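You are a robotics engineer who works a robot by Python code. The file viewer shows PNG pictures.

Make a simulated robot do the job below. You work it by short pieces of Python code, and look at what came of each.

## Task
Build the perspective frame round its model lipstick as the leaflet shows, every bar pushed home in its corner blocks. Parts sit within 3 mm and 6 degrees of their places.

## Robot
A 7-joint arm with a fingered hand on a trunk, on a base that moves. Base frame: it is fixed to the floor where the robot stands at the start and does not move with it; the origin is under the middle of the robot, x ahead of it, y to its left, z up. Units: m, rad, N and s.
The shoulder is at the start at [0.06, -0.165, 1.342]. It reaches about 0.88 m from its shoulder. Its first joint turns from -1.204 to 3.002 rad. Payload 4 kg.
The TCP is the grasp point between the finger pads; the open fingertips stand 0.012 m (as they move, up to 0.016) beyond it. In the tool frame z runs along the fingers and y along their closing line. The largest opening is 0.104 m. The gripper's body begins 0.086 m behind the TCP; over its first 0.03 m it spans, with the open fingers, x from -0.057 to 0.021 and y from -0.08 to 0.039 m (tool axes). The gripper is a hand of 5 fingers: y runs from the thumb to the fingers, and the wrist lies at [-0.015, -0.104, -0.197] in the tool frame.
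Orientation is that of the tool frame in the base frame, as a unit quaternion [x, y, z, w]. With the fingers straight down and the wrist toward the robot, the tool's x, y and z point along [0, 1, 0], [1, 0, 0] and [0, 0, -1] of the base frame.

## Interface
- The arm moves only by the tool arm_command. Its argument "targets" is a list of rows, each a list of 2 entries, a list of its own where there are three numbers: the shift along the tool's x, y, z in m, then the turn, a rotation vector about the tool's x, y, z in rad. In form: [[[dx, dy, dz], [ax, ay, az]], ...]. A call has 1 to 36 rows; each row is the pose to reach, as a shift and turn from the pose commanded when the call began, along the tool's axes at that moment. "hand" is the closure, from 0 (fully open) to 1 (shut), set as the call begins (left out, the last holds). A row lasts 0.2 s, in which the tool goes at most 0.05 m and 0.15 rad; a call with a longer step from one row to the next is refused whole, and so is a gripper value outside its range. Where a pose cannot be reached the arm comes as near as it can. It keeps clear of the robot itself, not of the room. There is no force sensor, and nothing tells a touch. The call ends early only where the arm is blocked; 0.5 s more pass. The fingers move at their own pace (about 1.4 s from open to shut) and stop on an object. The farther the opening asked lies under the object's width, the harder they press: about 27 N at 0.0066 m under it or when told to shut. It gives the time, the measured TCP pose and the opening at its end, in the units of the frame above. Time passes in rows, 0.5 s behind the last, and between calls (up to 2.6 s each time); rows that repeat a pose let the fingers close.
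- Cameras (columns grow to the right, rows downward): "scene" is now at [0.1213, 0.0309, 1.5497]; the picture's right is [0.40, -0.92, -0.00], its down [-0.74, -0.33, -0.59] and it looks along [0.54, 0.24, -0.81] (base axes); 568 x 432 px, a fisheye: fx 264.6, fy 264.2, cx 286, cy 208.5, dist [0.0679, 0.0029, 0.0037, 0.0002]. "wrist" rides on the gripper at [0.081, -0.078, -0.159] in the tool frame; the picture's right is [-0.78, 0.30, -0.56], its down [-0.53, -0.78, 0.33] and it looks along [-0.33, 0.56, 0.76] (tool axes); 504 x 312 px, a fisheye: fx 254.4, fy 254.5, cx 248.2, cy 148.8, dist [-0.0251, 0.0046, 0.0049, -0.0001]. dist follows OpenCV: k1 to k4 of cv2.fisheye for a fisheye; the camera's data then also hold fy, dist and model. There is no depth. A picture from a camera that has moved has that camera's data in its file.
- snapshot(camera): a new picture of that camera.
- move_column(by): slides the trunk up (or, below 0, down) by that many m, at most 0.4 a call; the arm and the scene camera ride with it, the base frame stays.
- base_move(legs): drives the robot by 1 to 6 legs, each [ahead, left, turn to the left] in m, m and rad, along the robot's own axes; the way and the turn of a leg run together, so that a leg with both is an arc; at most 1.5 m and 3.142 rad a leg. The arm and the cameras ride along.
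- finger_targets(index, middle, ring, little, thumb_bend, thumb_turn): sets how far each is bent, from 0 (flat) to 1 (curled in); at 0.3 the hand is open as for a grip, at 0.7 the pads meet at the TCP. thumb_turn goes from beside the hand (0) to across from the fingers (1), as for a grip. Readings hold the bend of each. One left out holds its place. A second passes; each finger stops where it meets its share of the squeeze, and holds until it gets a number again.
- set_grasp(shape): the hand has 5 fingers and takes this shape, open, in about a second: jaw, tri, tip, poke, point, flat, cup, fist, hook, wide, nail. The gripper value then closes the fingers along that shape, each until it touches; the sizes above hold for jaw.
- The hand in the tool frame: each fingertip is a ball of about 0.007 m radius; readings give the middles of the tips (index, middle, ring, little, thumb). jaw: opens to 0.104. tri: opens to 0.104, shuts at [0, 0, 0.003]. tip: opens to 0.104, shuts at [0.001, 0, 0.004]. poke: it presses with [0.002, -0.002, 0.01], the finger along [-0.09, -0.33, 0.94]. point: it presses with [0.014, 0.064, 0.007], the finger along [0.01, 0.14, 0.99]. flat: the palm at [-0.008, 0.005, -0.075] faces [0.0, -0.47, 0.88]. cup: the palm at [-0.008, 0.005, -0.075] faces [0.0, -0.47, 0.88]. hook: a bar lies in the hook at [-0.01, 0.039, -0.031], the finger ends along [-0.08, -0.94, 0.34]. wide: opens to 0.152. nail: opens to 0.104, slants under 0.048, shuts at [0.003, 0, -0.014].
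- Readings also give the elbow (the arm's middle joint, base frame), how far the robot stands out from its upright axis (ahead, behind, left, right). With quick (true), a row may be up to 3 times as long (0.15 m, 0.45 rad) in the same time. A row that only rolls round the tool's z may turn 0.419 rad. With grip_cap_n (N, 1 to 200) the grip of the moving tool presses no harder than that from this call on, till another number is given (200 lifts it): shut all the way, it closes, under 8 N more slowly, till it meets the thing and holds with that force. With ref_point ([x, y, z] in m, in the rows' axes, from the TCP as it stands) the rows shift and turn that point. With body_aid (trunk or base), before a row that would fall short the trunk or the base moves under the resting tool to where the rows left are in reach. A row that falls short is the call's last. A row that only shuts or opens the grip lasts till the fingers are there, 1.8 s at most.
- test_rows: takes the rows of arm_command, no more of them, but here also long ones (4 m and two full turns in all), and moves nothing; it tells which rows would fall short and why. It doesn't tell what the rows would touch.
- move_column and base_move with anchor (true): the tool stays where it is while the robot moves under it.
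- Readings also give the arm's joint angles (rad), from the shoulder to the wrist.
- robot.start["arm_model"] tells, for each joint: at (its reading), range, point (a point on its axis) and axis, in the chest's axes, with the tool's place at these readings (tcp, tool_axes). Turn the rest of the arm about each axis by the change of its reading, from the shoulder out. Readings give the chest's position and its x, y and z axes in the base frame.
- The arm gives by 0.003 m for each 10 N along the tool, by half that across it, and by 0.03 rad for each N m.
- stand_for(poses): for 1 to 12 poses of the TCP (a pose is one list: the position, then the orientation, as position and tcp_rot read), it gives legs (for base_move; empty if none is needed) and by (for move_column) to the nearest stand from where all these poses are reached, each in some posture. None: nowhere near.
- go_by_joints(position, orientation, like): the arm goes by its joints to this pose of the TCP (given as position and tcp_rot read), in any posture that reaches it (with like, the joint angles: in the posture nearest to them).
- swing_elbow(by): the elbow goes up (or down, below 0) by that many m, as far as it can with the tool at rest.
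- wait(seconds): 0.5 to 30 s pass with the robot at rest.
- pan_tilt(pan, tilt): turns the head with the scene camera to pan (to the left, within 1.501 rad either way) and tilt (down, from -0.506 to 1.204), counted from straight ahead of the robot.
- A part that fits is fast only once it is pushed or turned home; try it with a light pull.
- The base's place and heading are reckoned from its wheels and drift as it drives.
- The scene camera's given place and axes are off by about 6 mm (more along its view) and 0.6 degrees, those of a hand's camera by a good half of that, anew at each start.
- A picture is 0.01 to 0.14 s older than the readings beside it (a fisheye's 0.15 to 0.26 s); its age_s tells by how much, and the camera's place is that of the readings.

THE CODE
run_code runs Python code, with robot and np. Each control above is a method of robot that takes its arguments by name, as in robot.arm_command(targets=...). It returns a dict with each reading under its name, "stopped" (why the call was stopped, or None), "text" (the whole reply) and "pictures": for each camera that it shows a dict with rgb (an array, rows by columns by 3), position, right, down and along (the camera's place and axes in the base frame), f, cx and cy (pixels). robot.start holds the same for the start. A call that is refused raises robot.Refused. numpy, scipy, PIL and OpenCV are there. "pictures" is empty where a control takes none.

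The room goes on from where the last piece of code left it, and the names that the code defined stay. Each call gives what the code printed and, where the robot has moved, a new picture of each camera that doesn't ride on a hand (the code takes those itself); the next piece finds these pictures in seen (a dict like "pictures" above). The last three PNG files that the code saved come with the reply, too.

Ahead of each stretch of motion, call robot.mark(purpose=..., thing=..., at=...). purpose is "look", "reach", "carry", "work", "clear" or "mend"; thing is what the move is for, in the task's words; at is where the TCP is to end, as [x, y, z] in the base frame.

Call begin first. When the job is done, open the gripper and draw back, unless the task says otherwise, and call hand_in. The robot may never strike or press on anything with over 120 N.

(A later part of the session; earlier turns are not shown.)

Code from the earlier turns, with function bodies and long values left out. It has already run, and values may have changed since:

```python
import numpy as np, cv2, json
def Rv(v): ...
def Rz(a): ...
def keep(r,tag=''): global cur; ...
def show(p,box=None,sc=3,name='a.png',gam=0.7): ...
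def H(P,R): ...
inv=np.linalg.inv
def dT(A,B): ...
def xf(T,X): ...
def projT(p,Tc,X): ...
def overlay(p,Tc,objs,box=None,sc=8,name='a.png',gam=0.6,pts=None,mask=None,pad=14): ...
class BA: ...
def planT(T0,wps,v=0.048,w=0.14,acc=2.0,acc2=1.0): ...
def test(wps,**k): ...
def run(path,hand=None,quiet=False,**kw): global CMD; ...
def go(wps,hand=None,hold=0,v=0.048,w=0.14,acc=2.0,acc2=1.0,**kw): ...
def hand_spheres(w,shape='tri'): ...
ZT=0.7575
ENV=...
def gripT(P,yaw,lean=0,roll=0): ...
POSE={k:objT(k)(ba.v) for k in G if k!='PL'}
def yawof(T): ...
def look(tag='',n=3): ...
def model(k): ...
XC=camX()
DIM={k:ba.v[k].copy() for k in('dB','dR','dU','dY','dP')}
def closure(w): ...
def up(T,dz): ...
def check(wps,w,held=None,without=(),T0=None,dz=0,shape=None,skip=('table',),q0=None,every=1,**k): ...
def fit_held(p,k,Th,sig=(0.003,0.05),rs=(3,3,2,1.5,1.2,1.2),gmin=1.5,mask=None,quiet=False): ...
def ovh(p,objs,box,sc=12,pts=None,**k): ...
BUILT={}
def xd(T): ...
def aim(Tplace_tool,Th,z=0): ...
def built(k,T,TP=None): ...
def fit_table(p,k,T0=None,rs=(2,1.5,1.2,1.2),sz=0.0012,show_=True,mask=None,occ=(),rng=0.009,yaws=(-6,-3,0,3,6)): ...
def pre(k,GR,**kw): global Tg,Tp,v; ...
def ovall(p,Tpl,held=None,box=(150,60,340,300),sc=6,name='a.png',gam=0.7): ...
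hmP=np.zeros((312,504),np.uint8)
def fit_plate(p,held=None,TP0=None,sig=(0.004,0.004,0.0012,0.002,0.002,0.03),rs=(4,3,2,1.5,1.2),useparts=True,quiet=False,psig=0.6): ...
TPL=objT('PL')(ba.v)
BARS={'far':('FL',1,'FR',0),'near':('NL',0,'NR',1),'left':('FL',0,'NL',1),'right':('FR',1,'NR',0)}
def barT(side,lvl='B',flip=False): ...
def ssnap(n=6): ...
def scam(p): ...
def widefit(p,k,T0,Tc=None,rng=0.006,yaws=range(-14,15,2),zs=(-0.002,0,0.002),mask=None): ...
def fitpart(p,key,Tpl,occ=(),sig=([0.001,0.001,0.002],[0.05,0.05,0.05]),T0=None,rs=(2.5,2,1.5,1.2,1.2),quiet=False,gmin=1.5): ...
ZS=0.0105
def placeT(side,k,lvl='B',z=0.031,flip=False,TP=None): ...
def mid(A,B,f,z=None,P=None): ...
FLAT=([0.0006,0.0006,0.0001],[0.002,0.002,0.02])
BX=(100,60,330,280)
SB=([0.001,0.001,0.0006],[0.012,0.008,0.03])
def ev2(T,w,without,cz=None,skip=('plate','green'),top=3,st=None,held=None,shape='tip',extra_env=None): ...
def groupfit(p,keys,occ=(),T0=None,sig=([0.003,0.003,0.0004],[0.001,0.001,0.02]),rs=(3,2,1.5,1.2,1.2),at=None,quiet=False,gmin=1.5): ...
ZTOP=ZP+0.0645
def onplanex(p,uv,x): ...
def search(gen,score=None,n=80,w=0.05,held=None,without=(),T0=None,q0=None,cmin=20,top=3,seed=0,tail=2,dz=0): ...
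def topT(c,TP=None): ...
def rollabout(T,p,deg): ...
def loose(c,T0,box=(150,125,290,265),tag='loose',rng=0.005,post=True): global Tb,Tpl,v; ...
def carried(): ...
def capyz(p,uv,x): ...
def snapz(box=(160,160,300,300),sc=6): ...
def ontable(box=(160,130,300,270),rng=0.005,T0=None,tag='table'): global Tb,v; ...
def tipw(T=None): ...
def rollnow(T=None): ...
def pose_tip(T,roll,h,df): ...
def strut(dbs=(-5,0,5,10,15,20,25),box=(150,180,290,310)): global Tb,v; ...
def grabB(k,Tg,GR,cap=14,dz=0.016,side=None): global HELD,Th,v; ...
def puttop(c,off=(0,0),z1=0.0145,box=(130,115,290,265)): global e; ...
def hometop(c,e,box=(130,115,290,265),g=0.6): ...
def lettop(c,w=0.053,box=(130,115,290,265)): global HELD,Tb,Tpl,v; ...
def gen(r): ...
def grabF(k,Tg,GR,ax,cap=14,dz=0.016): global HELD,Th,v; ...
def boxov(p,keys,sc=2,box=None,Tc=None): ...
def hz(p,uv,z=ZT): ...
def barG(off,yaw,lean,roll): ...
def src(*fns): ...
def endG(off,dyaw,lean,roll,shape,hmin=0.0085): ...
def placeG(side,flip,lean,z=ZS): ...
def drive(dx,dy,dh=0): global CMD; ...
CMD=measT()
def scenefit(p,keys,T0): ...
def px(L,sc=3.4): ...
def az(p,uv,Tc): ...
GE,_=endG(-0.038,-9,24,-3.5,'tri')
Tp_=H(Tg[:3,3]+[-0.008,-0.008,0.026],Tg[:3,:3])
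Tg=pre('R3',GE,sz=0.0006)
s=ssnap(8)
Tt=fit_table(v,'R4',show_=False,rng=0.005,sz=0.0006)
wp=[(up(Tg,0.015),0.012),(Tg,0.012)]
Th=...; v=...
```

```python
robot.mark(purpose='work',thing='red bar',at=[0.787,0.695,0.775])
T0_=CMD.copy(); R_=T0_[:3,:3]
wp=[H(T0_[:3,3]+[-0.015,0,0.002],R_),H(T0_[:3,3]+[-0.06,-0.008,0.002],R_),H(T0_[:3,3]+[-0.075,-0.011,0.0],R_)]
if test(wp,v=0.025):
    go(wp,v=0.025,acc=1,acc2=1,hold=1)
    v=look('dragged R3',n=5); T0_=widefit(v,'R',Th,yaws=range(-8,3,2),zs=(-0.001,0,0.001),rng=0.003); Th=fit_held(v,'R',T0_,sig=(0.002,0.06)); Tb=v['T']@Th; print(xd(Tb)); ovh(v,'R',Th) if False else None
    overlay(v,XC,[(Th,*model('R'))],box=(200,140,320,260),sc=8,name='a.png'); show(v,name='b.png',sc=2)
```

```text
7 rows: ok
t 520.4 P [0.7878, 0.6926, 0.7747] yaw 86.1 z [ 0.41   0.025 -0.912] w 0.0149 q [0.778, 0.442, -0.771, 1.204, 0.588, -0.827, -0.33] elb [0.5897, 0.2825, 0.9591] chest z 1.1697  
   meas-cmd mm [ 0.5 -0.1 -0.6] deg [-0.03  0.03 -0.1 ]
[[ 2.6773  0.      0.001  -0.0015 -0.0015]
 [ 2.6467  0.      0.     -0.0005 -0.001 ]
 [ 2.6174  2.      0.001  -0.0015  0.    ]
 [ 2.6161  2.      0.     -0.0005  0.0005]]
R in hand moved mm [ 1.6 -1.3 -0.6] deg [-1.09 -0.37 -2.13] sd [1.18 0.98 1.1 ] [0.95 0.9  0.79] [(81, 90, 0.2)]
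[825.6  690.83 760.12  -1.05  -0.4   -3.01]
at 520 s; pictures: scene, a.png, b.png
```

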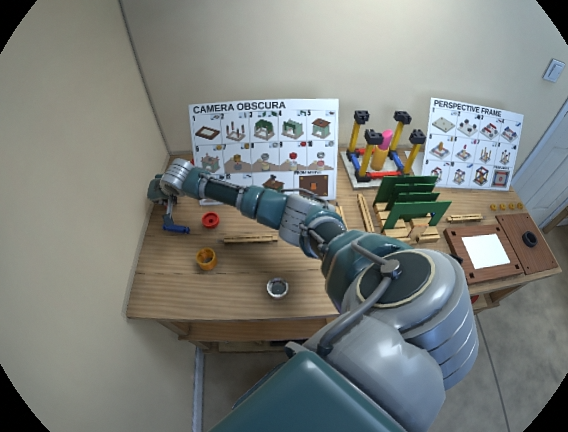

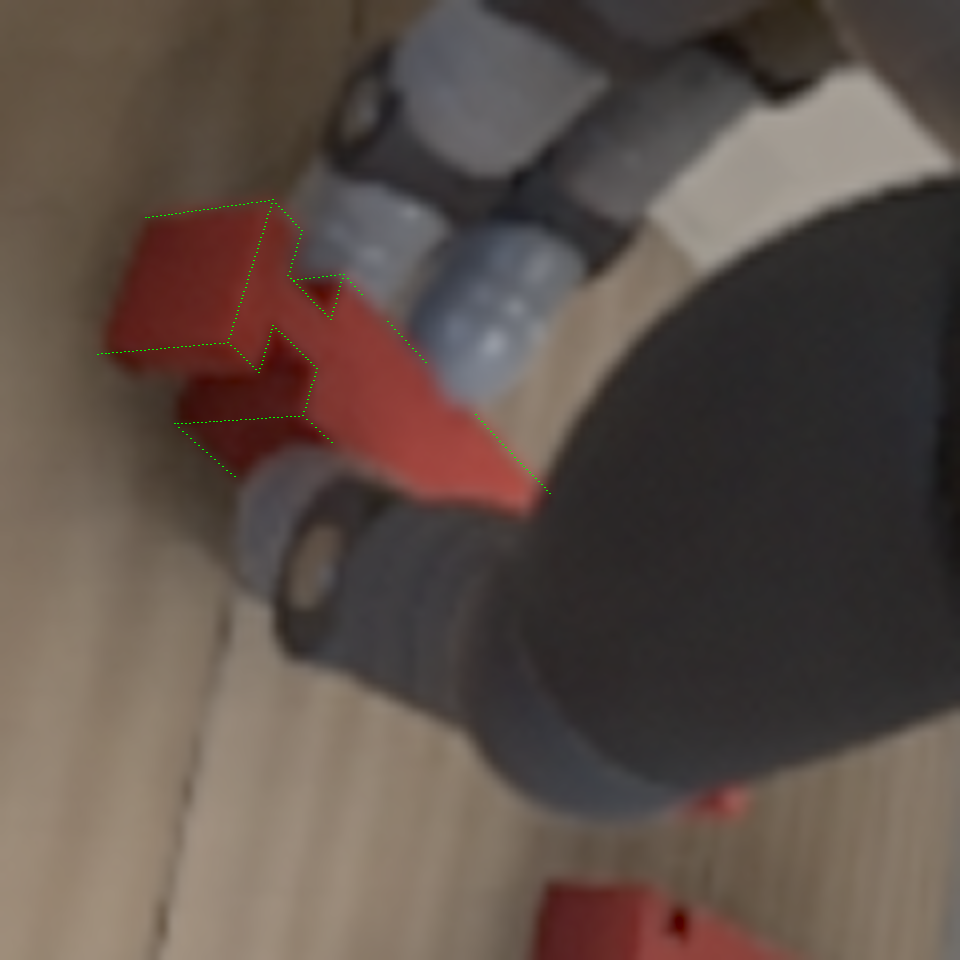

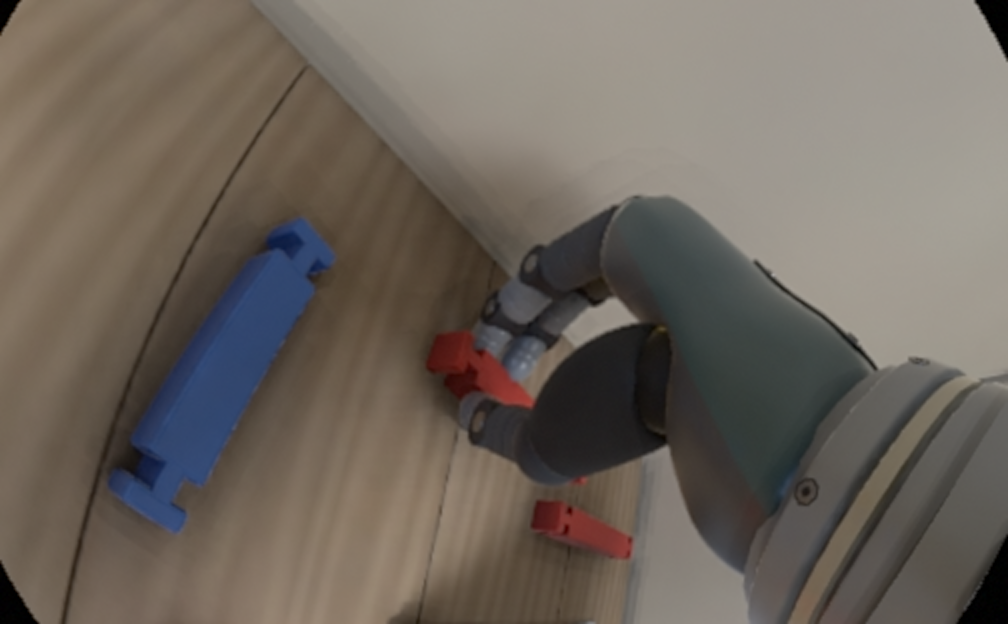

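```python
POSE['R3']=H([0.8265,0.6905,ZT],Rz(-4.5))
GR=gripT([0,0,0.0135],90,8,-2.6); Tg=POSE['R3']@GR
print(ev2(Tg,0.03,('R3',),shape='tri',skip=('table',),top=4))
robot.mark(purpose='reach',thing='red bar',at=Tg[:3,3].round(3).tolist())
T1=up(Tg,0.008)
path=[CMD,CMD]+planT(CMD,[T1],v=0.02,w=0.1,acc=1,acc2=1); 
if test([T1],v=0.02,w=0.1,acc=1,acc2=1):
    run(path+[path[-1]],hand=closure(0.030),grip_cap_n=200)
    Tg=pre('R3',GR,sz=0.0006,rng=0.006)
```

```text
('yaw 85 err 0/0 marg 0.72', [1.0, 0.4, -0.7, 0.8, 1.1, -0.9, -0.7], [(10, 'CO', 'wrist'), (13, 'left', 'finger'), (28, 'COp2', 'wrist'), (29, 'COp1', 'wrist')])
5 rows: ok
t 523.2 P [0.8268, 0.6897, 0.7772] yaw 85.9 z [ 0.139  0.029 -0.99 ] w 0.0332 q [0.955, 0.374, -0.688, 0.789, 1.056, -0.904, -0.712] elb [0.6049, 0.33, 0.9987] chest z 1.1699  
   meas-cmd mm [ 0.3 -0.8 -2.1] deg [-0.33  0.19  0.05]
R3 moved [ 0.   1.5  0.2  0.  -0.   2.6] sd [0.23 0.36 0.56] [(215, 220, 0.26)]
to go [-0.1  2.6 -5.5  0.4 -0.1  2.5]
at 523 s; pictures: scene, a.png, b.png
```

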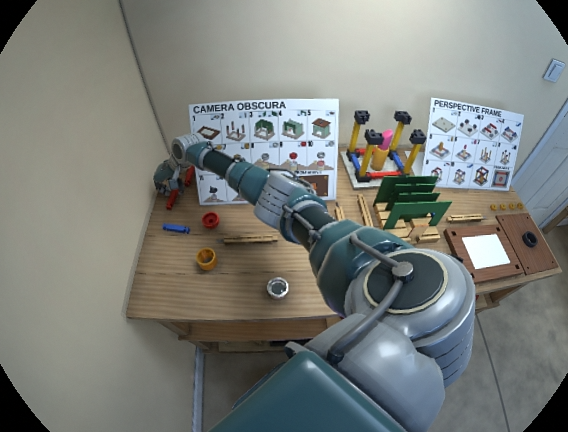

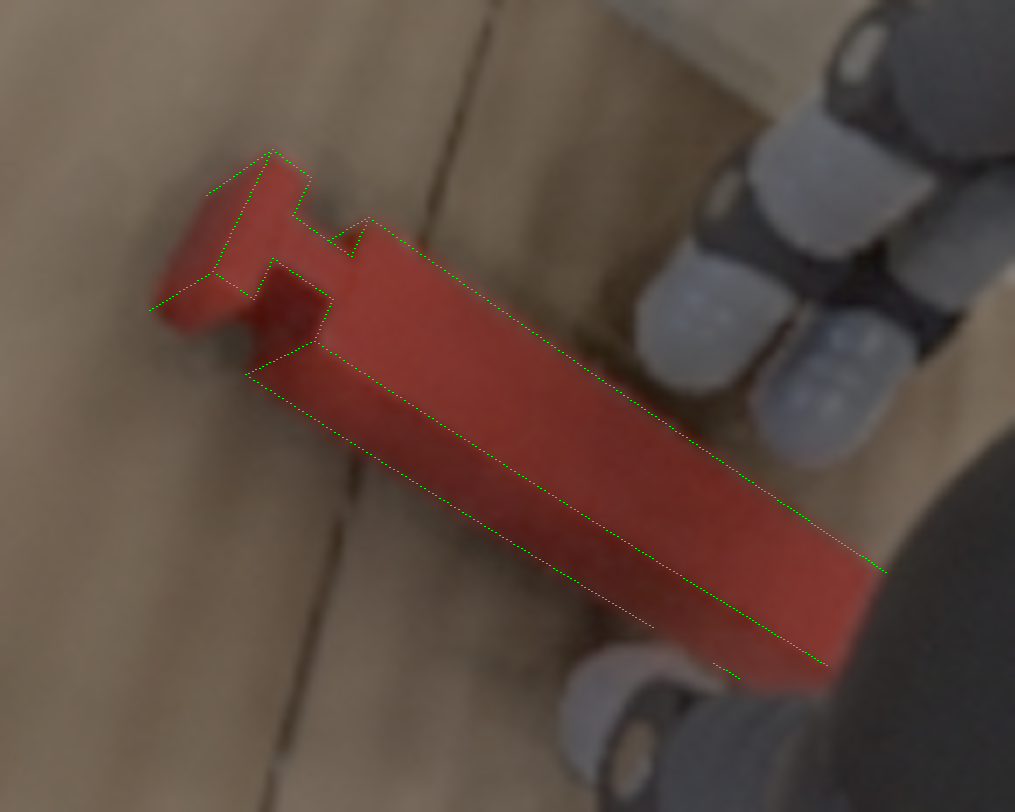

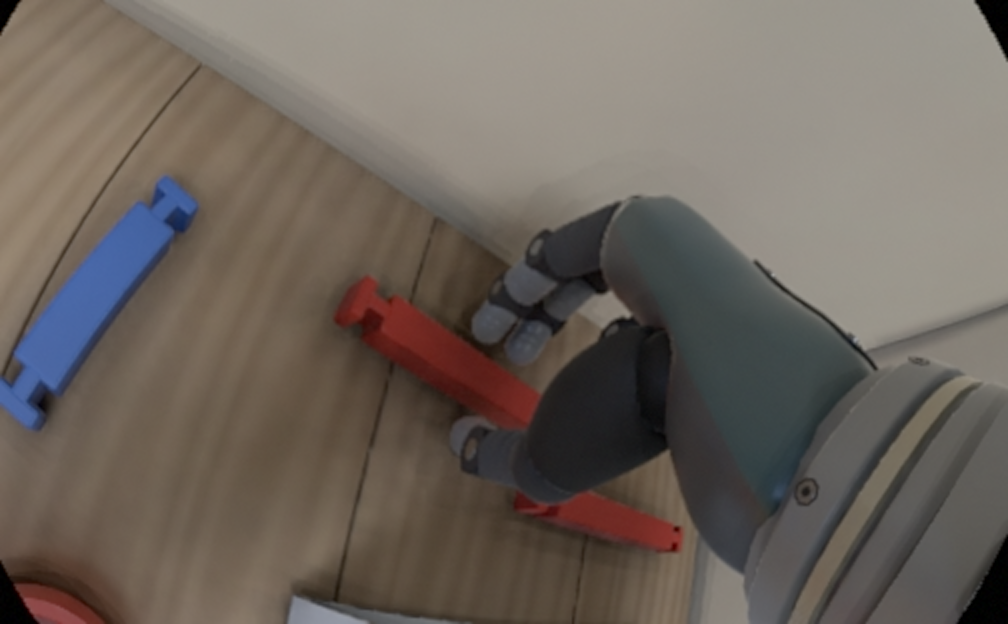

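```python
Tg2=H(Tg[:3,3]+[0,-0.0005,0],Rz(-1.5)@Tg[:3,:3])
go([(Tg2,0.004)],acc=0.5,acc2=0.5)
run([CMD]*3,hand=closure(0.011)); print(cur['fingertips'])
v=look('grip R3',n=5); Th=fit_table(v,'R3',T0=v['T']@inv(GR),rng=0.003,yaws=(-2,0,2),sz=0.0008); print('grip vs plan',xd(Th@GR))
Th2=fit_held(v,'R',Th,sig=(0.001,0.05)); HELD='R3'; POSE.pop('R3'); print(xd(inv(GR)),xd(Th),xd(Th2))
```

```text
t 524.2 P [0.8273, 0.6932, 0.7733] yaw 87.1 z [ 0.147  0.04  -0.988] w 0.0319 q [0.958, 0.361, -0.682, 0.756, 1.075, -0.89, -0.761] elb [0.6013, 0.3313, 0.9978] chest z 1.1705  
   meas-cmd mm [ 0.9  0.6 -0.5] deg [-0.26 -0.16  0.18]
t 526.1 P [0.827, 0.694, 0.7739] yaw 87.1 z [ 0.147  0.042 -0.988] w 0.013 q [0.958, 0.358, -0.681, 0.75, 1.077, -0.887, -0.766] elb [0.6037, 0.3308, 0.9958] chest z 1.1704  
   meas-cmd mm [0.6 1.4 0.1] deg [-0.15 -0.16  0.18]
[[0.0078, 0.0109, 0.0035], [-0.0083, 0.0122, 0.0045], [-0.025, -0.0066, -0.0641], [-0.0354, -0.0059, -0.0706], [-0.0012, -0.0163, 0.0016]]
R3 moved [-1.9 -1.3  0.2  0.   0.   1.5] sd [0.26 0.46 0.68] [(185, 198, 0.18)]
grip vs plan [ 1.77 -1.36 -0.55 -0.22  0.08 -1.49]
R in hand moved mm [-0.2  0.   0.1] deg [0.6  0.32 0.13] sd [0.38 0.5  0.73] [0.97 0.67 0.45] [(188, 200, 0.15)]
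[   1.88   -0.61   13.35    0.27 -171.96   -3.9 ] [   3.66   -1.97   12.8    -1.99 -171.9    -3.72] [   3.83   -1.95   12.63   -2.1  -171.59   -2.81]
at 526 s; pictures: scene, a.png
```

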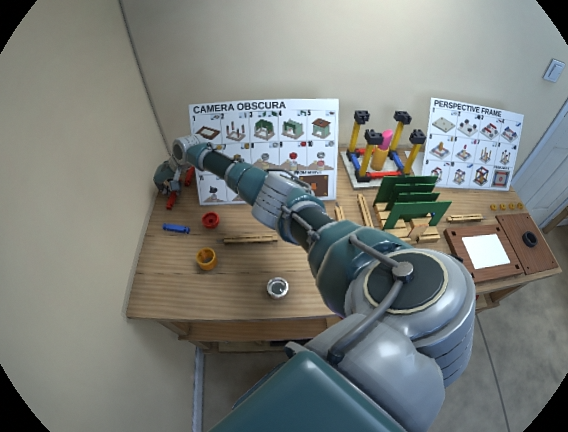

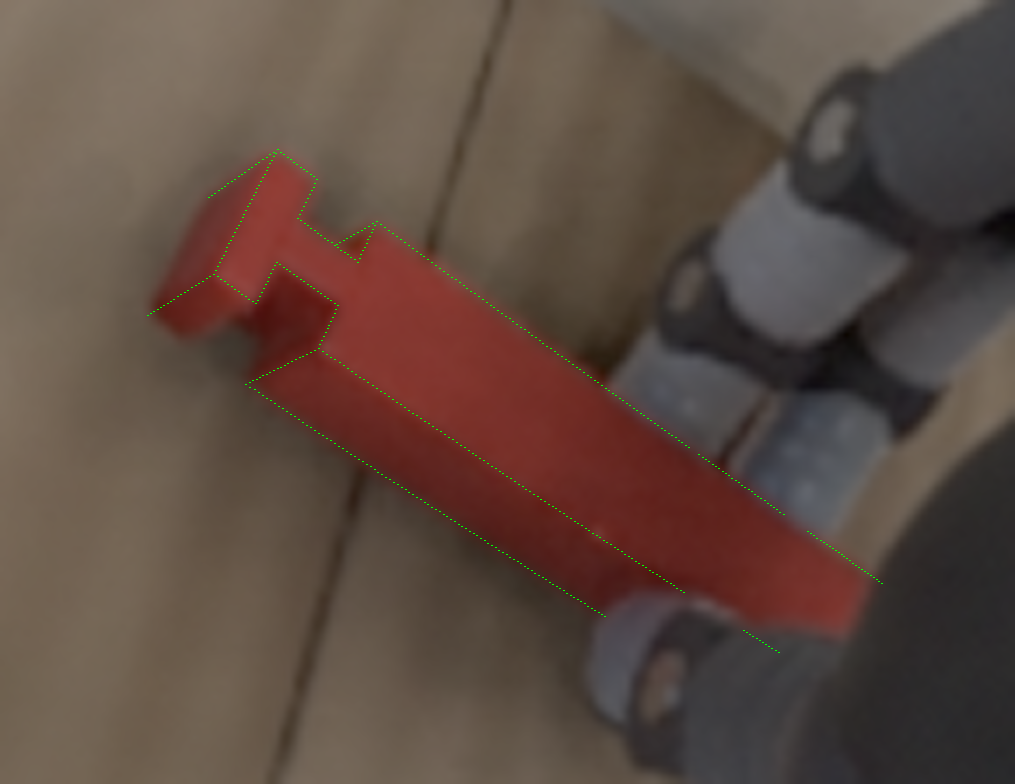

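```python
Tend=placeT('far','R','BT',z=0.036); print(Tend[:3,3],yawof(Tend))
T0_=CMD.copy()
def gen(rng):
    W1=H(T0_[:3,3]+[-0.012,-0.003,0.035],T0_[:3,:3])
    W2=mid(T0_,Tend,rng.uniform(0.0,0.25),P=[rng.uniform(0.72,0.79),rng.uniform(0.56,0.64),rng.uniform(0.87,0.93)])
    W3=mid(T0_,Tend,rng.uniform(0.6,0.95),P=[rng.uniform(0.78,0.86),rng.uniform(0.1,0.25),rng.uniform(1.0,1.02)])
    W4=H(Tend[:3,3]+[-0.025,0,0.024],Tend[:3,:3])
    return [(W1,0.03),W2,W3,W4,(Tend,0.02)]
good=search(gen,n=60,w=0.013,held=('R3',Th),cmin=14,tail=3)
```

```text
[1.0204 0.0237 0.9808] 6.594656340171418
score 0.02 rows 23 marg 0.54 step 0.34 clear [13, 14, 25, 39, 34, 31, 36, 38, 39, 42, 44, 47, 50, 48, 39, 17, 23, 39, 37, 28, 18, 12, 10] q [ 0.2   1.62 -0.29  0.97  1.47 -0.85  0.09] [([0.814, 0.69, 0.809], 86), ([0.771, 0.634, 0.928], 84), ([0.849, 0.247, 1.019], 38), ([0.995, 0.024, 1.005], 6), ([1.02, 0.024, 0.981], 6)]
score 0.02 rows 24 marg 0.52 step 0.32 clear [13, 14, 23, 35, 47, 56, 62, 61, 60, 59, 58, 57, 57, 56, 50, 37, 17, 29, 42, 36, 28, 18, 11, 10] q [ 0.27  1.61 -0.34  0.97  1.45 -0.86  0.09] [([0.814, 0.69, 0.809], 86), ([0.726, 0.639, 0.904], 76), ([0.842, 0.247, 1.012], 38), ([0.995, 0.024, 1.005], 6), ([1.02, 0.024, 0.981], 6)]
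score -0.01 rows 23 marg 0.48 step 0.35 clear [13, 13, 28, 34, 19, 40, 50, 53, 55, 58, 61, 64, 67, 67, 55, 36, 38, 42, 38, 29, 18, 12, 10] q [ 0.32  1.61 -0.38  0.97  1.44 -0.86  0.09] [([0.814, 0.69, 0.809], 86), ([0.755, 0.602, 0.917], 71), ([0.839, 0.207, 1.019], 27), ([0.995, 0.024, 1.005], 6), ([1.02, 0.024, 0.981], 6)]
at 526 s; pictures: none, as the robot has not moved
```

```python
wp=list(good[2]); wp[1]=H([0.742,0.615,0.912],wp[1][:3,:3])
check(wp,0.013,held=('R3',Th),shape='tri',skip=('green','table'))
if test(wp):
    robot.mark(purpose='carry',thing='red bar',at=Tend[:3,3].round(3).tolist())
    go(wp,hold=1)
    v=look('bar far top',n=6); show(v,name='b.png',sc=3)
```

```text
0:13 CO/wrist | 1:13 R4a/held | 2:26 left/finger | 3:41 COp1/held | 4:28 CO/held | 5:46 CO/held | 6:57 CO/held | 7:59 CO/held | 8:60 CO/held | 9:61 CO/held | 10:63 CO/held | 11:65 CO/held | 12:67 CO/held | 13:69 CO/held | 14:66 CO/finger | 15:51 CO/finger | 16:32 CO/finger | 17:41 BTNLb/held | 18:43 BTNLb/tip | 19:37 BTFLa/held | 20:28 BTFLa/held | 21:18 BTFLb/held | 22:11 BTFLb/held | 23:10 BTFLb/held | joint margin 0.48 [ 0.53  1.6  -0.56  0.97  1.41 -0.88  0.08]
24 rows: ok
t 531.7 P [1.0214, 0.0237, 0.9802] yaw 6.8 z [ 0.063 -0.139 -0.988] w 0.011 q [0.393, 1.609, -0.445, 1.0, 1.407, -0.864, 0.115] elb [0.5847, -0.0136, 1.1818] chest z 1.1716  
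   meas-cmd mm [ 1.   0.  -0.6] deg [-0.33 -0.16  0.18]
at 532 s; pictures: scene, b.png
```

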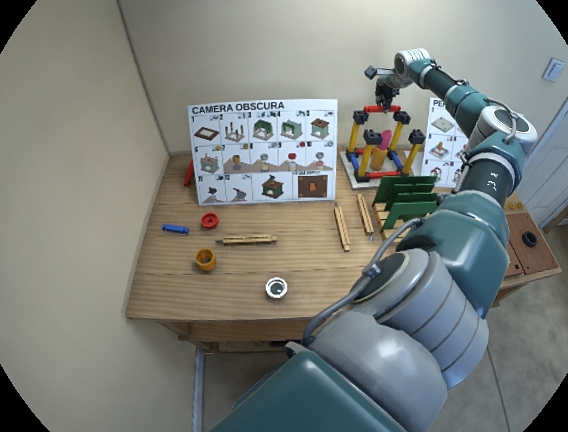

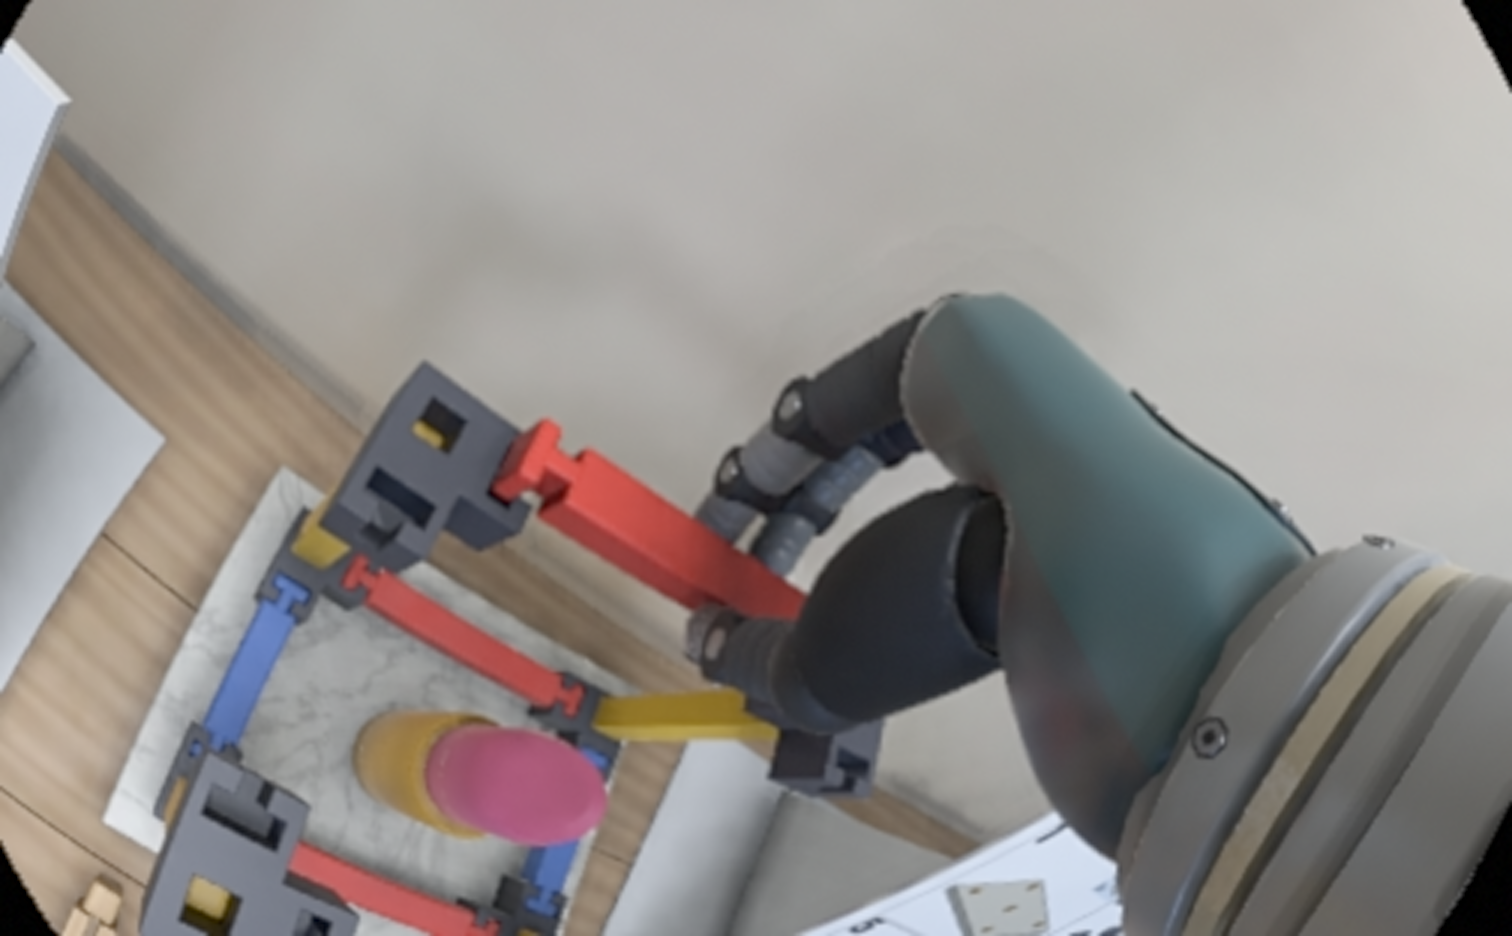

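```python
print(cur['fingertips'],FLAT,SB,BX,ZS,ZTOP)
T0_=widefit(v,'R',Th,yaws=range(-4,5,2),zs=(-0.001,0,0.001),rng=0.003)
Th=fit_held(v,'R',T0_,sig=([0.002,0.002,0.001],[0.06,0.03,0.04])); print(xd(inv(Th2)@Th))
Tpl=fit_plate(v,('R',Th)); print('plate vs map',dT(v['T']@Tpl,TPL).round(2))
Tq=Tpl@barT('far','BT'); print(xd(inv(Tq)@Th))
ovall(v,Tpl,('R',Th),box=(30,105,310,312),sc=6)
```

```text
[[0.0095, 0.0103, 0.004], [-0.0095, 0.0108, 0.0041], [-0.0254, -0.0067, -0.0609], [-0.0367, -0.0064, -0.0672], [0.0008, -0.0171, 0.0028]] ([0.0006, 0.0006, 0.0001], [0.002, 0.002, 0.02]) ([0.001, 0.001, 0.0006], [0.012, 0.008, 0.03]) (100, 60, 330, 280) 0.0105 0.1545
[[ 5.0922  2.     -0.001  -0.0005 -0.0005]
 [ 4.988   2.      0.     -0.001  -0.001 ]
 [ 4.9535  2.      0.001  -0.001  -0.0015]
 [ 4.8256  0.     -0.001  -0.0005 -0.0015]]
R in hand moved mm [ 0.4  0.  -0.2] deg [ 1.43 -0.66 -1.06] sd [0.27 0.34 0.62] [0.48 0.52 0.31] [(186, 191, 0.08)]
[ 0.15 -0.48 -1.37  0.84 -0.96  0.83]
plate moved mm [-0.6 -1.   1.6] deg [ 0.02 -0.01 -0.06] sd [0.05 0.06 0.14] tex 181 0.11 [(215, 221, 0.2), (119, 127, 0.4), (65, 104, 0.49), (84, 99, 0.35), (69, 75, 0.49), (172, 175, 0.18), (91, 109, 0.45), (125, 126, 0.46), (61, 111, 0.63), (55, 64, 0.38), (99, 100, 0.23), None, (28, 31, 0.31), (273, 281, 0.25), (52, 62, 0.23), None, (260, 261, 0.37)]
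plate vs map [-0.44 -1.06  1.61  0.02 -0.01 -0.06]
[-1.77  0.86 31.61  1.56 -0.98  1.13]
at 532 s; pictures: a.png
```

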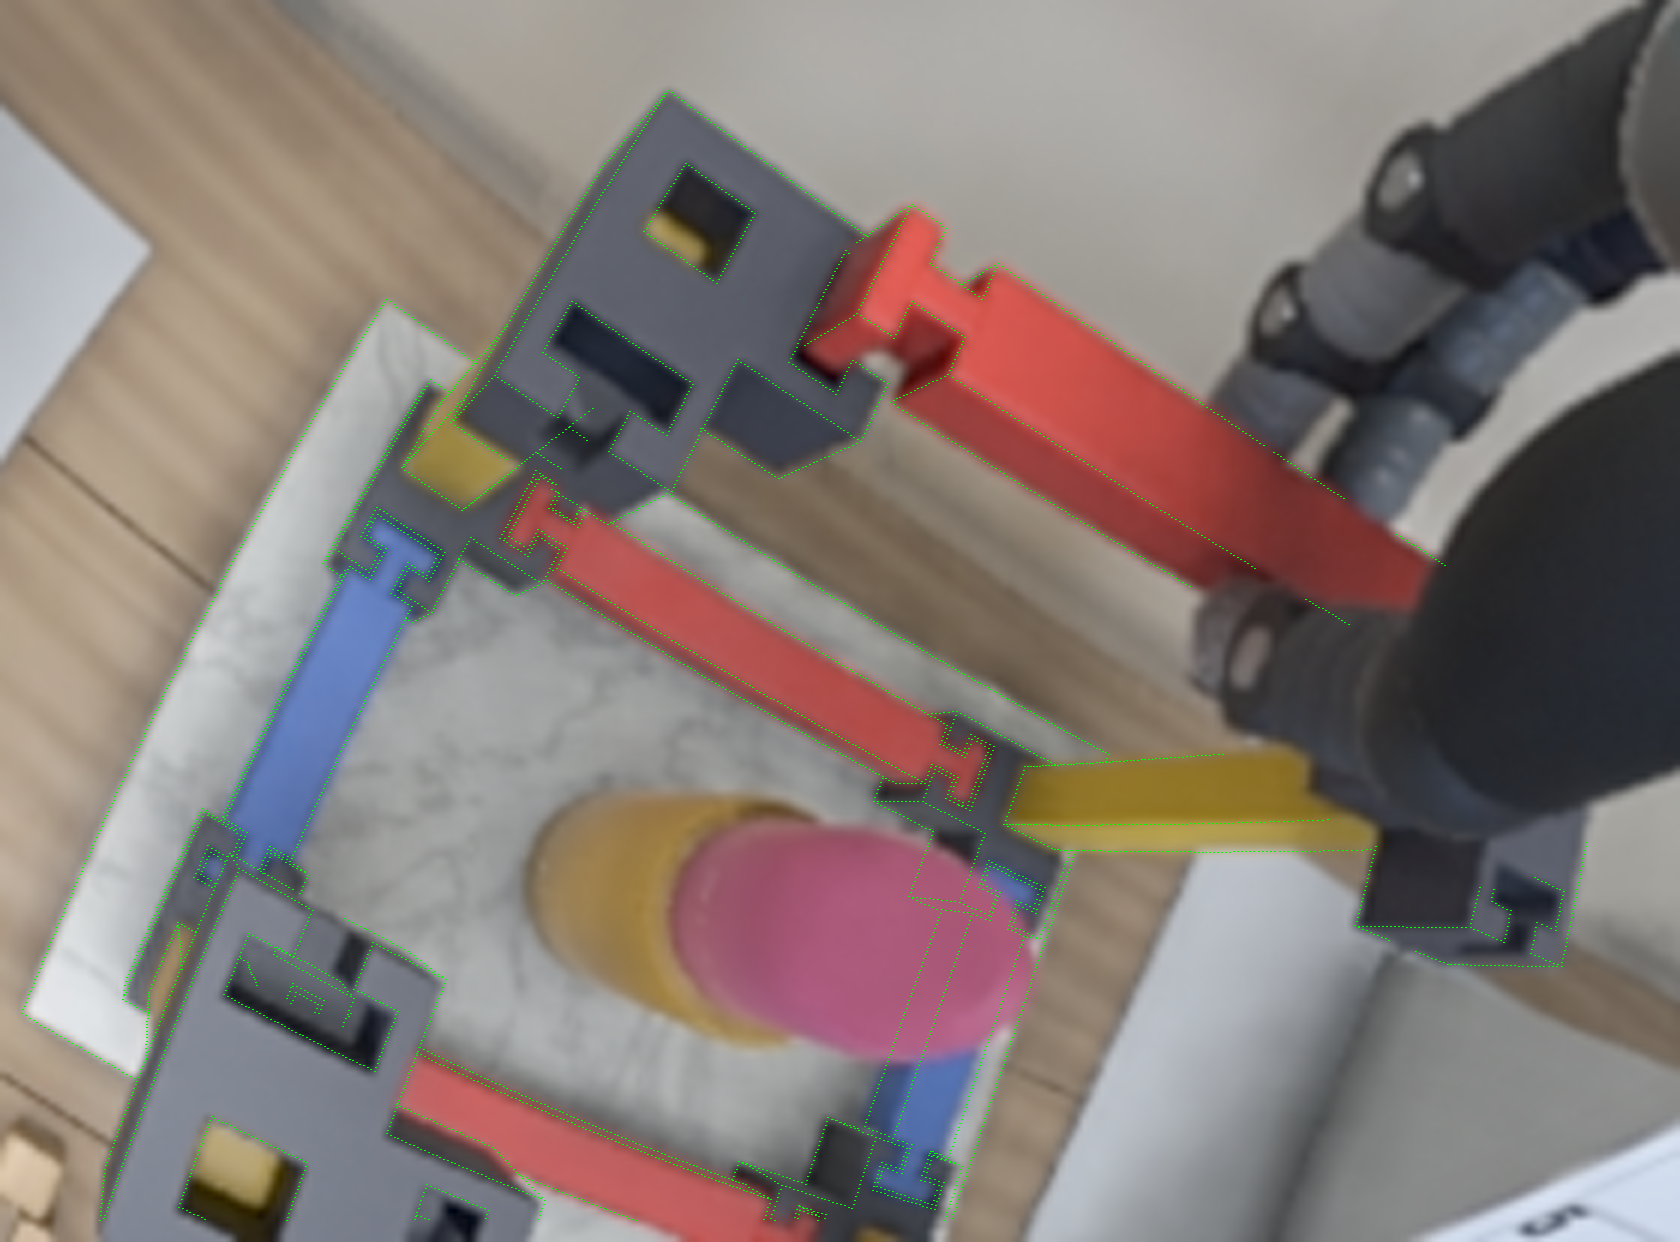

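```python
TOPK=['BTFL','BTFR','BTNR','BTNL']
def topstate(side,k='R',flip=False,sig=SB,new=True,box=(90,105,310,285),refit=True,sc=7,Tprior=None,keys=None,bsig=FLAT):
    global v,Th,Tpl,Tq
    if new: v=look('top bar '+side,n=6)
    Th=fit_held(v,k,Th if Tprior is None else Tprior,gmin=1.5,sig=sig,rs=(3,2,1.5,1.2,1.2))
    Tp0=fit_plate(v,(k,Th),quiet=True); occ=[(Th,model(k)[1])]
    a,_,b,_=BARS[side]; ks=keys or (['BT'+a,'BT'+b]+[x for x in BUILT if x[:2] in('RT','UT')])
    Tpl=groupfit(v,ks,occ=occ,T0=Tp0,sig=([0.002,0.002,0.0015],[0.001,0.001,0.003]),rs=(2,1.5,1.2,1.2),at=barT(side,'BT')[:3,3])
    print('frame vs map',dT(v['T']@Tpl,TPL).round(2))
    if refit:
        for kk in ('BT'+a,'BT'+b):
            try: Tb=fitpart(v,kk,Tpl,occ,sig=bsig); v.setdefault('blk',{})[kk]=inv(Tpl)@Tb
            except Exception as ex: print(kk,'no fit',ex)
    Tq=Tpl@barT(side,'BT',flip); D=inv(Tq)@Th; e=xd(D); L=DIM['d'+k][0]/1000-0.0025
    print('>> bar in its place frame',e,'ends',((xf(D,np.array([[-L,0,0],[L,0,0]]))-[[-L,0,0],[L,0,0]])*1000).round(1).tolist())
    objs=[(Tpl@T,*model(kk)) for kk,T in BUILT.items() if kk[1]=='T']+[(Th,*model(k))]
    overlay(v,XC,objs,box=box,sc=sc,name='a.png',gam=0.7,mask=hmP); return e
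e=topstate('far',new=False,sig=([0.002,0.002,0.001],[0.03,0.01,0.04]))
for kk in TOPK: print(kk,xd(BUILT[kk]))
```

```text
R in hand moved mm [ 0.   0.  -0.1] deg [ 0.03 -0.05 -0.03] sd [0.23 0.32 0.6 ] [0.47 0.39 0.25] [(184, 189, 0.08)]
group mm [ 0.15 -0.05 -0.35] deg [ 0.01 -0.01 -0.19] sd [0.08 0.06 0.14] [(291, 298, 0.16), (67, 76, 0.18)]
frame vs map [-0.28 -0.88  1.25  0.03 -0.02 -0.24]
BTFL vs BUILT [-0.03 -0.07 -0.05 -0.06  0.06  0.44] sd [0.07 0.06 0.09] [0.1  0.1  0.13] [(291, 298, 0.13)]
BTFR vs BUILT [-0.13  0.12 -0.   -0.    0.   -0.12] sd [0.24 0.11 0.1 ] [0.11 0.11 0.47] [(69, 78, 0.14)]
>> bar in its place frame [-1.78  0.75 31.89  1.58 -1.03  1.29] ends [[-1.8, -0.6, 30.8], [-1.8, 2.1, 33.0]]
BTFL [  60.26   79.91  155.5     0.      0.   -179.35]
BTFR [ 61.25 -80.48 155.5    0.    -0.    90.95]
BTNR [-59.58 -80.35 155.5   -0.     0.    -0.57]
BTNL [-59.34  79.71 155.5   -0.     0.   -89.6 ]
at 532 s; pictures: a.png
```

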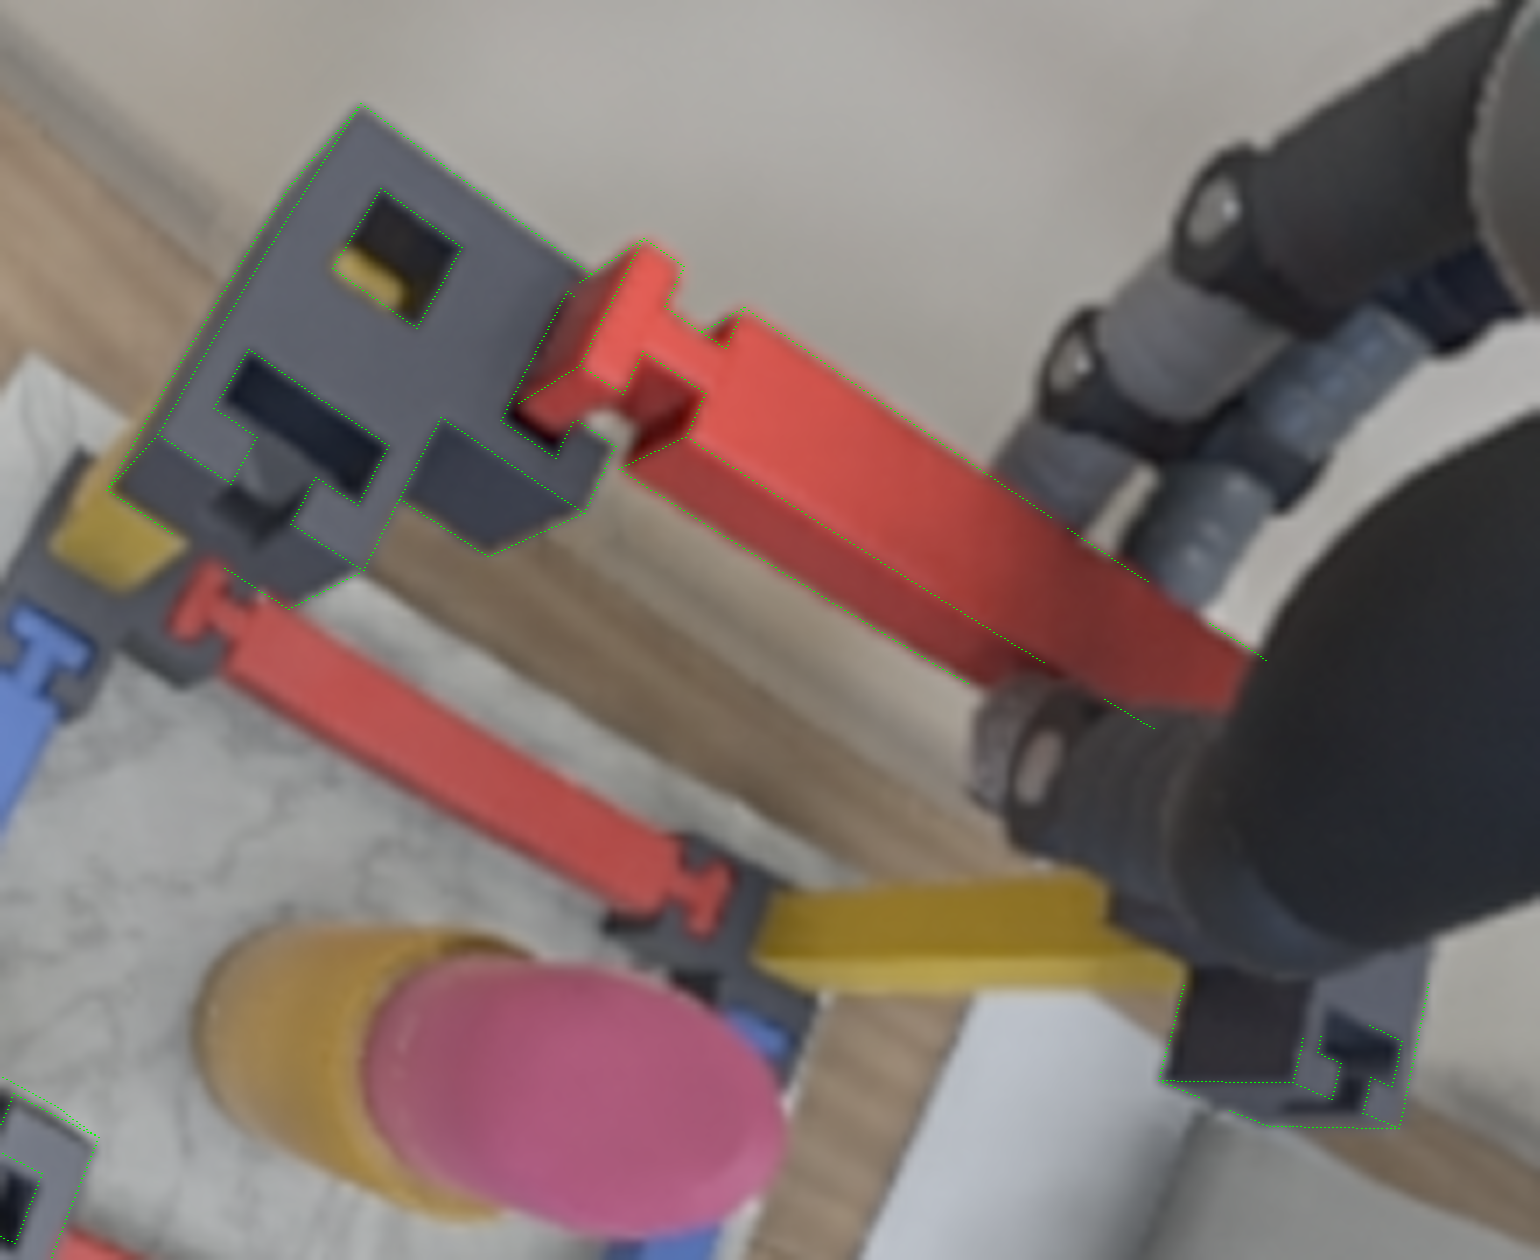

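```python
def scenebar(k='R',side='far',flip=False,n=16,box=None,sc=14,quiet=False):
    s=ssnap(n); Tc=scam(s); Tm=v['T']; Tp0=Tm@Tpl; Tb0=Tm@Th
    b=BA(); b.add('c',np.zeros(6),[0.004,0.004,0.004,0.002,0.002,0.002]); b.add('o',np.zeros(6),[0.001,0.0005,0.002,0.01,0.04,0.004])
    c0=Tb0[:3,3]
    fc=lambda v_:H(c0+v_['c'][:3],Rv(v_['c'][3:]))@H(-c0,np.eye(3))
    fb=lambda v_:fc(v_)@H(Tb0[:3,3]+Tb0[:3,:3]@v_['o'][:3],Tb0[:3,:3]@Rv(v_['o'][3:]))
    allb=lambda v_,key:[(fc(v_)@Tp0@T,model(kk[0])[1]) for kk,T in BUILT.items() if kk!=key]
    S_,_=hand_spheres(0.015,'tri'); m=np.ones(s['rgb'].shape[:2],np.uint8); X_=xf(Tm,S_[:,:3])
    for u,x_,r_ in zip(projT(s,Tc,X_),X_,S_[:,3]): cv2.circle(m,(int(round(u[0])),int(round(u[1]))),int(r_/np.linalg.norm(x_-Tc[:3,3])*264.6+1.5),0,-1)
    m=m.astype(hmP.dtype) if hmP.dtype!=bool else m.astype(bool)
    if hmP[20,250]==0: m=~m if m.dtype==bool else 1-m
    for key in [x for x in BUILT if x[1]=='T' or x[0]=='Y']:
        E,B=model(key[0]); b.edge(s,['c'],lambda v_:Tc,(lambda v_,key=key:fc(v_)@Tp0@BUILT[key]),(lambda v_,E=E,B=B:(E,B)),gmin=3,mask=m,occ=(lambda v_,key=key:allb(v_,key)+[(fb(v_),model(k)[1])]))
    E,B=model(k); b.edge(s,['c','o'],lambda v_:Tc,fb,lambda v_:(E,B),gmin=3,mask=m,occ=lambda v_:allb(v_,None))
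    b.solve((2.5,2,1.5,1.2,1.2)); print('scene shift',(b.v['c'][:3]*1e3).round(1),'bar vs wrist fit',(b.v['o'][:3]*1e3).round(2),np.degrees(b.v['o'][3:]).round(2),'sd',(b.sd('o')[:3]*1e3).round(2),np.degrees(b.sd('o')[3:]).round(2),b.stats())
    u=projT(s,Tc,c0[None])[0].astype(int); box=box or (u[0]-45,u[1]-25,u[0]+45,u[1]+35)
    overlay(s,Tc,[(fc(b.v)@Tp0@T,*model(kk[0])) for kk,T in BUILT.items() if kk[1]=='T' or kk[0]=='Y']+[(fb(b.v),E,B)],box=box,sc=sc,name='c.png',gam=0.7,mask=m)
    return s
print(hmP.dtype,hmP[20,250],hmP[200,450])
s=scenebar()
```

```text
uint8 0 1
scene shift [ 1.   1.3 -2.1] bar vs wrist fit [ 0.14 -0.02 -0.04] [ 0.07 -0.42  0.01] sd [0.55 0.48 0.54] [0.57 0.64 0.22] [(56, 61, 0.19), (55, 58, 0.22), (61, 64, 0.17), (57, 66, 0.25), (39, 43, 0.26), (31, 33, 0.13), (44, 46, 0.24), (53, 56, 0.12), (43, 46, 0.16)]
at 532 s; pictures: c.png
```

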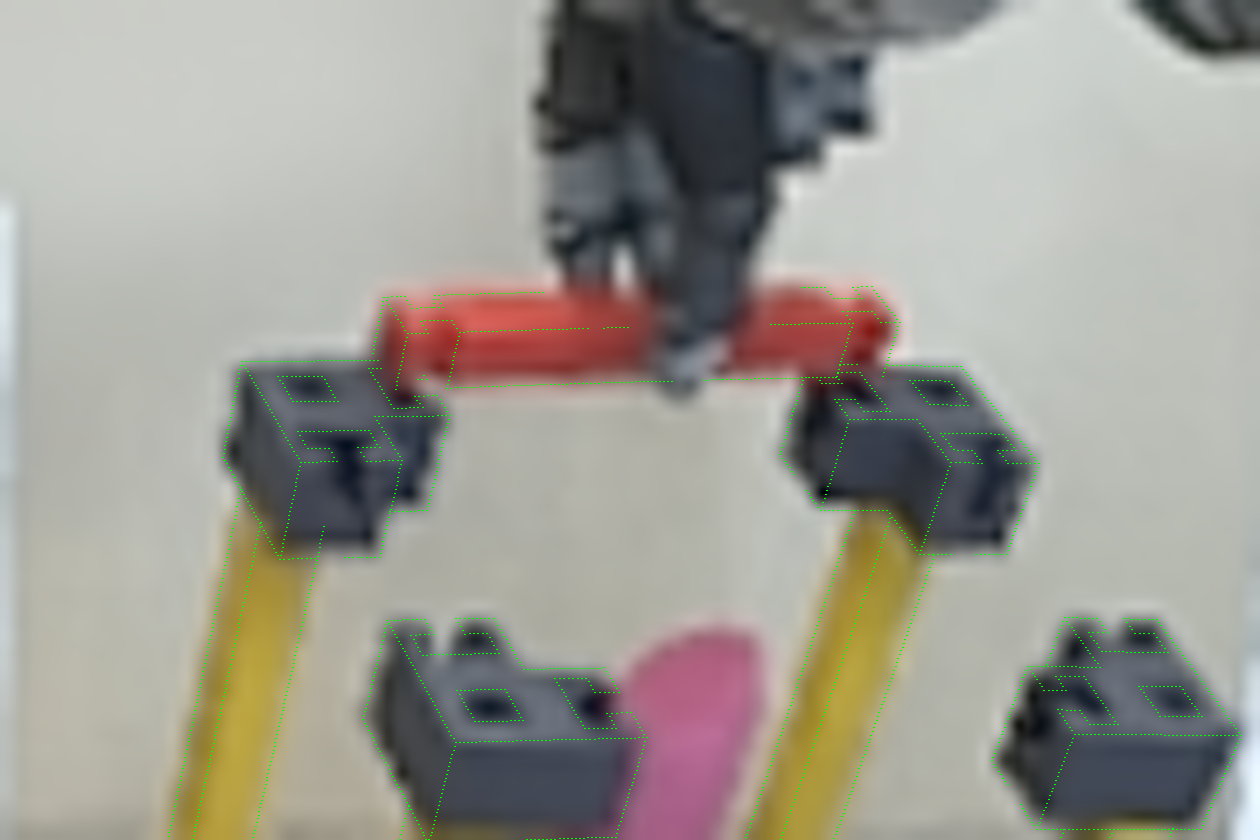

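```python
for kk,Tb in v['blk'].items(): built(kk,H(np.r_[Tb[:2,3],BUILT[kk][2,3]],Rz(np.degrees(np.arctan2(Tb[1,0],Tb[0,0])))))
Tq=Tpl@barT('far','BT')
go([(aim(Tq,Th,0.0275),0.003)],w=0.015,acc=0.5,acc2=0.5,hold=1)
e=topstate('far'); s=scenebar()
```

```text
t 534.0 P [1.0218, 0.0223, 0.9749] yaw 5.1 z [ 0.028 -0.126 -0.992] w 0.0113 q [0.44, 1.552, -0.387, 0.951, 1.335, -0.949, 0.096] elb [0.5873, -0.0078, 1.1657] chest z 1.1716  
   meas-cmd mm [ 1.5  0.8 -1.4] deg [-0.31 -0.05 -0.06]
R in hand moved mm [-0.1  0.2  0.1] deg [0.16 0.09 0.25] sd [0.2  0.25 0.46] [0.4  0.34 0.22] [(184, 187, 0.09)]
group mm [ 0.27 -0.1  -0.58] deg [ 0.01 -0.01 -0.16] sd [0.07 0.05 0.14] [(300, 302, 0.13), (64, 68, 0.19)]
frame vs map [-0.04 -0.12  0.29  0.05 -0.1  -0.17]
BTFL vs BUILT [-0.03 -0.   -0.   -0.06  0.03 -0.11] sd [0.07 0.06 0.09] [0.1  0.1  0.12] [(300, 302, 0.12)]
BTFR vs BUILT [-0.08  0.   -0.   -0.01 -0.   -0.14] sd [0.26 0.11 0.1 ] [0.11 0.11 0.47] [(64, 68, 0.17)]
>> bar in its place frame [ 0.25  0.16 28.39 -0.12  0.13 -0.01] ends [[0.3, 0.2, 28.5], [0.3, 0.2, 28.3]]
scene shift [ 0.7  0.6 -1. ] bar vs wrist fit [ 0.27 -0.04 -0.35] [0.04 0.2  0.01] sd [0.55 0.48 0.52] [0.57 0.61 0.22] [(54, 61, 0.17), (55, 58, 0.18), (54, 64, 0.17), (57, 66, 0.21), (40, 44, 0.23), (29, 30, 0.24), (44, 46, 0.22), (53, 56, 0.11), (42, 44, 0.16)]
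at 534 s; pictures: scene, a.png, c.png
```

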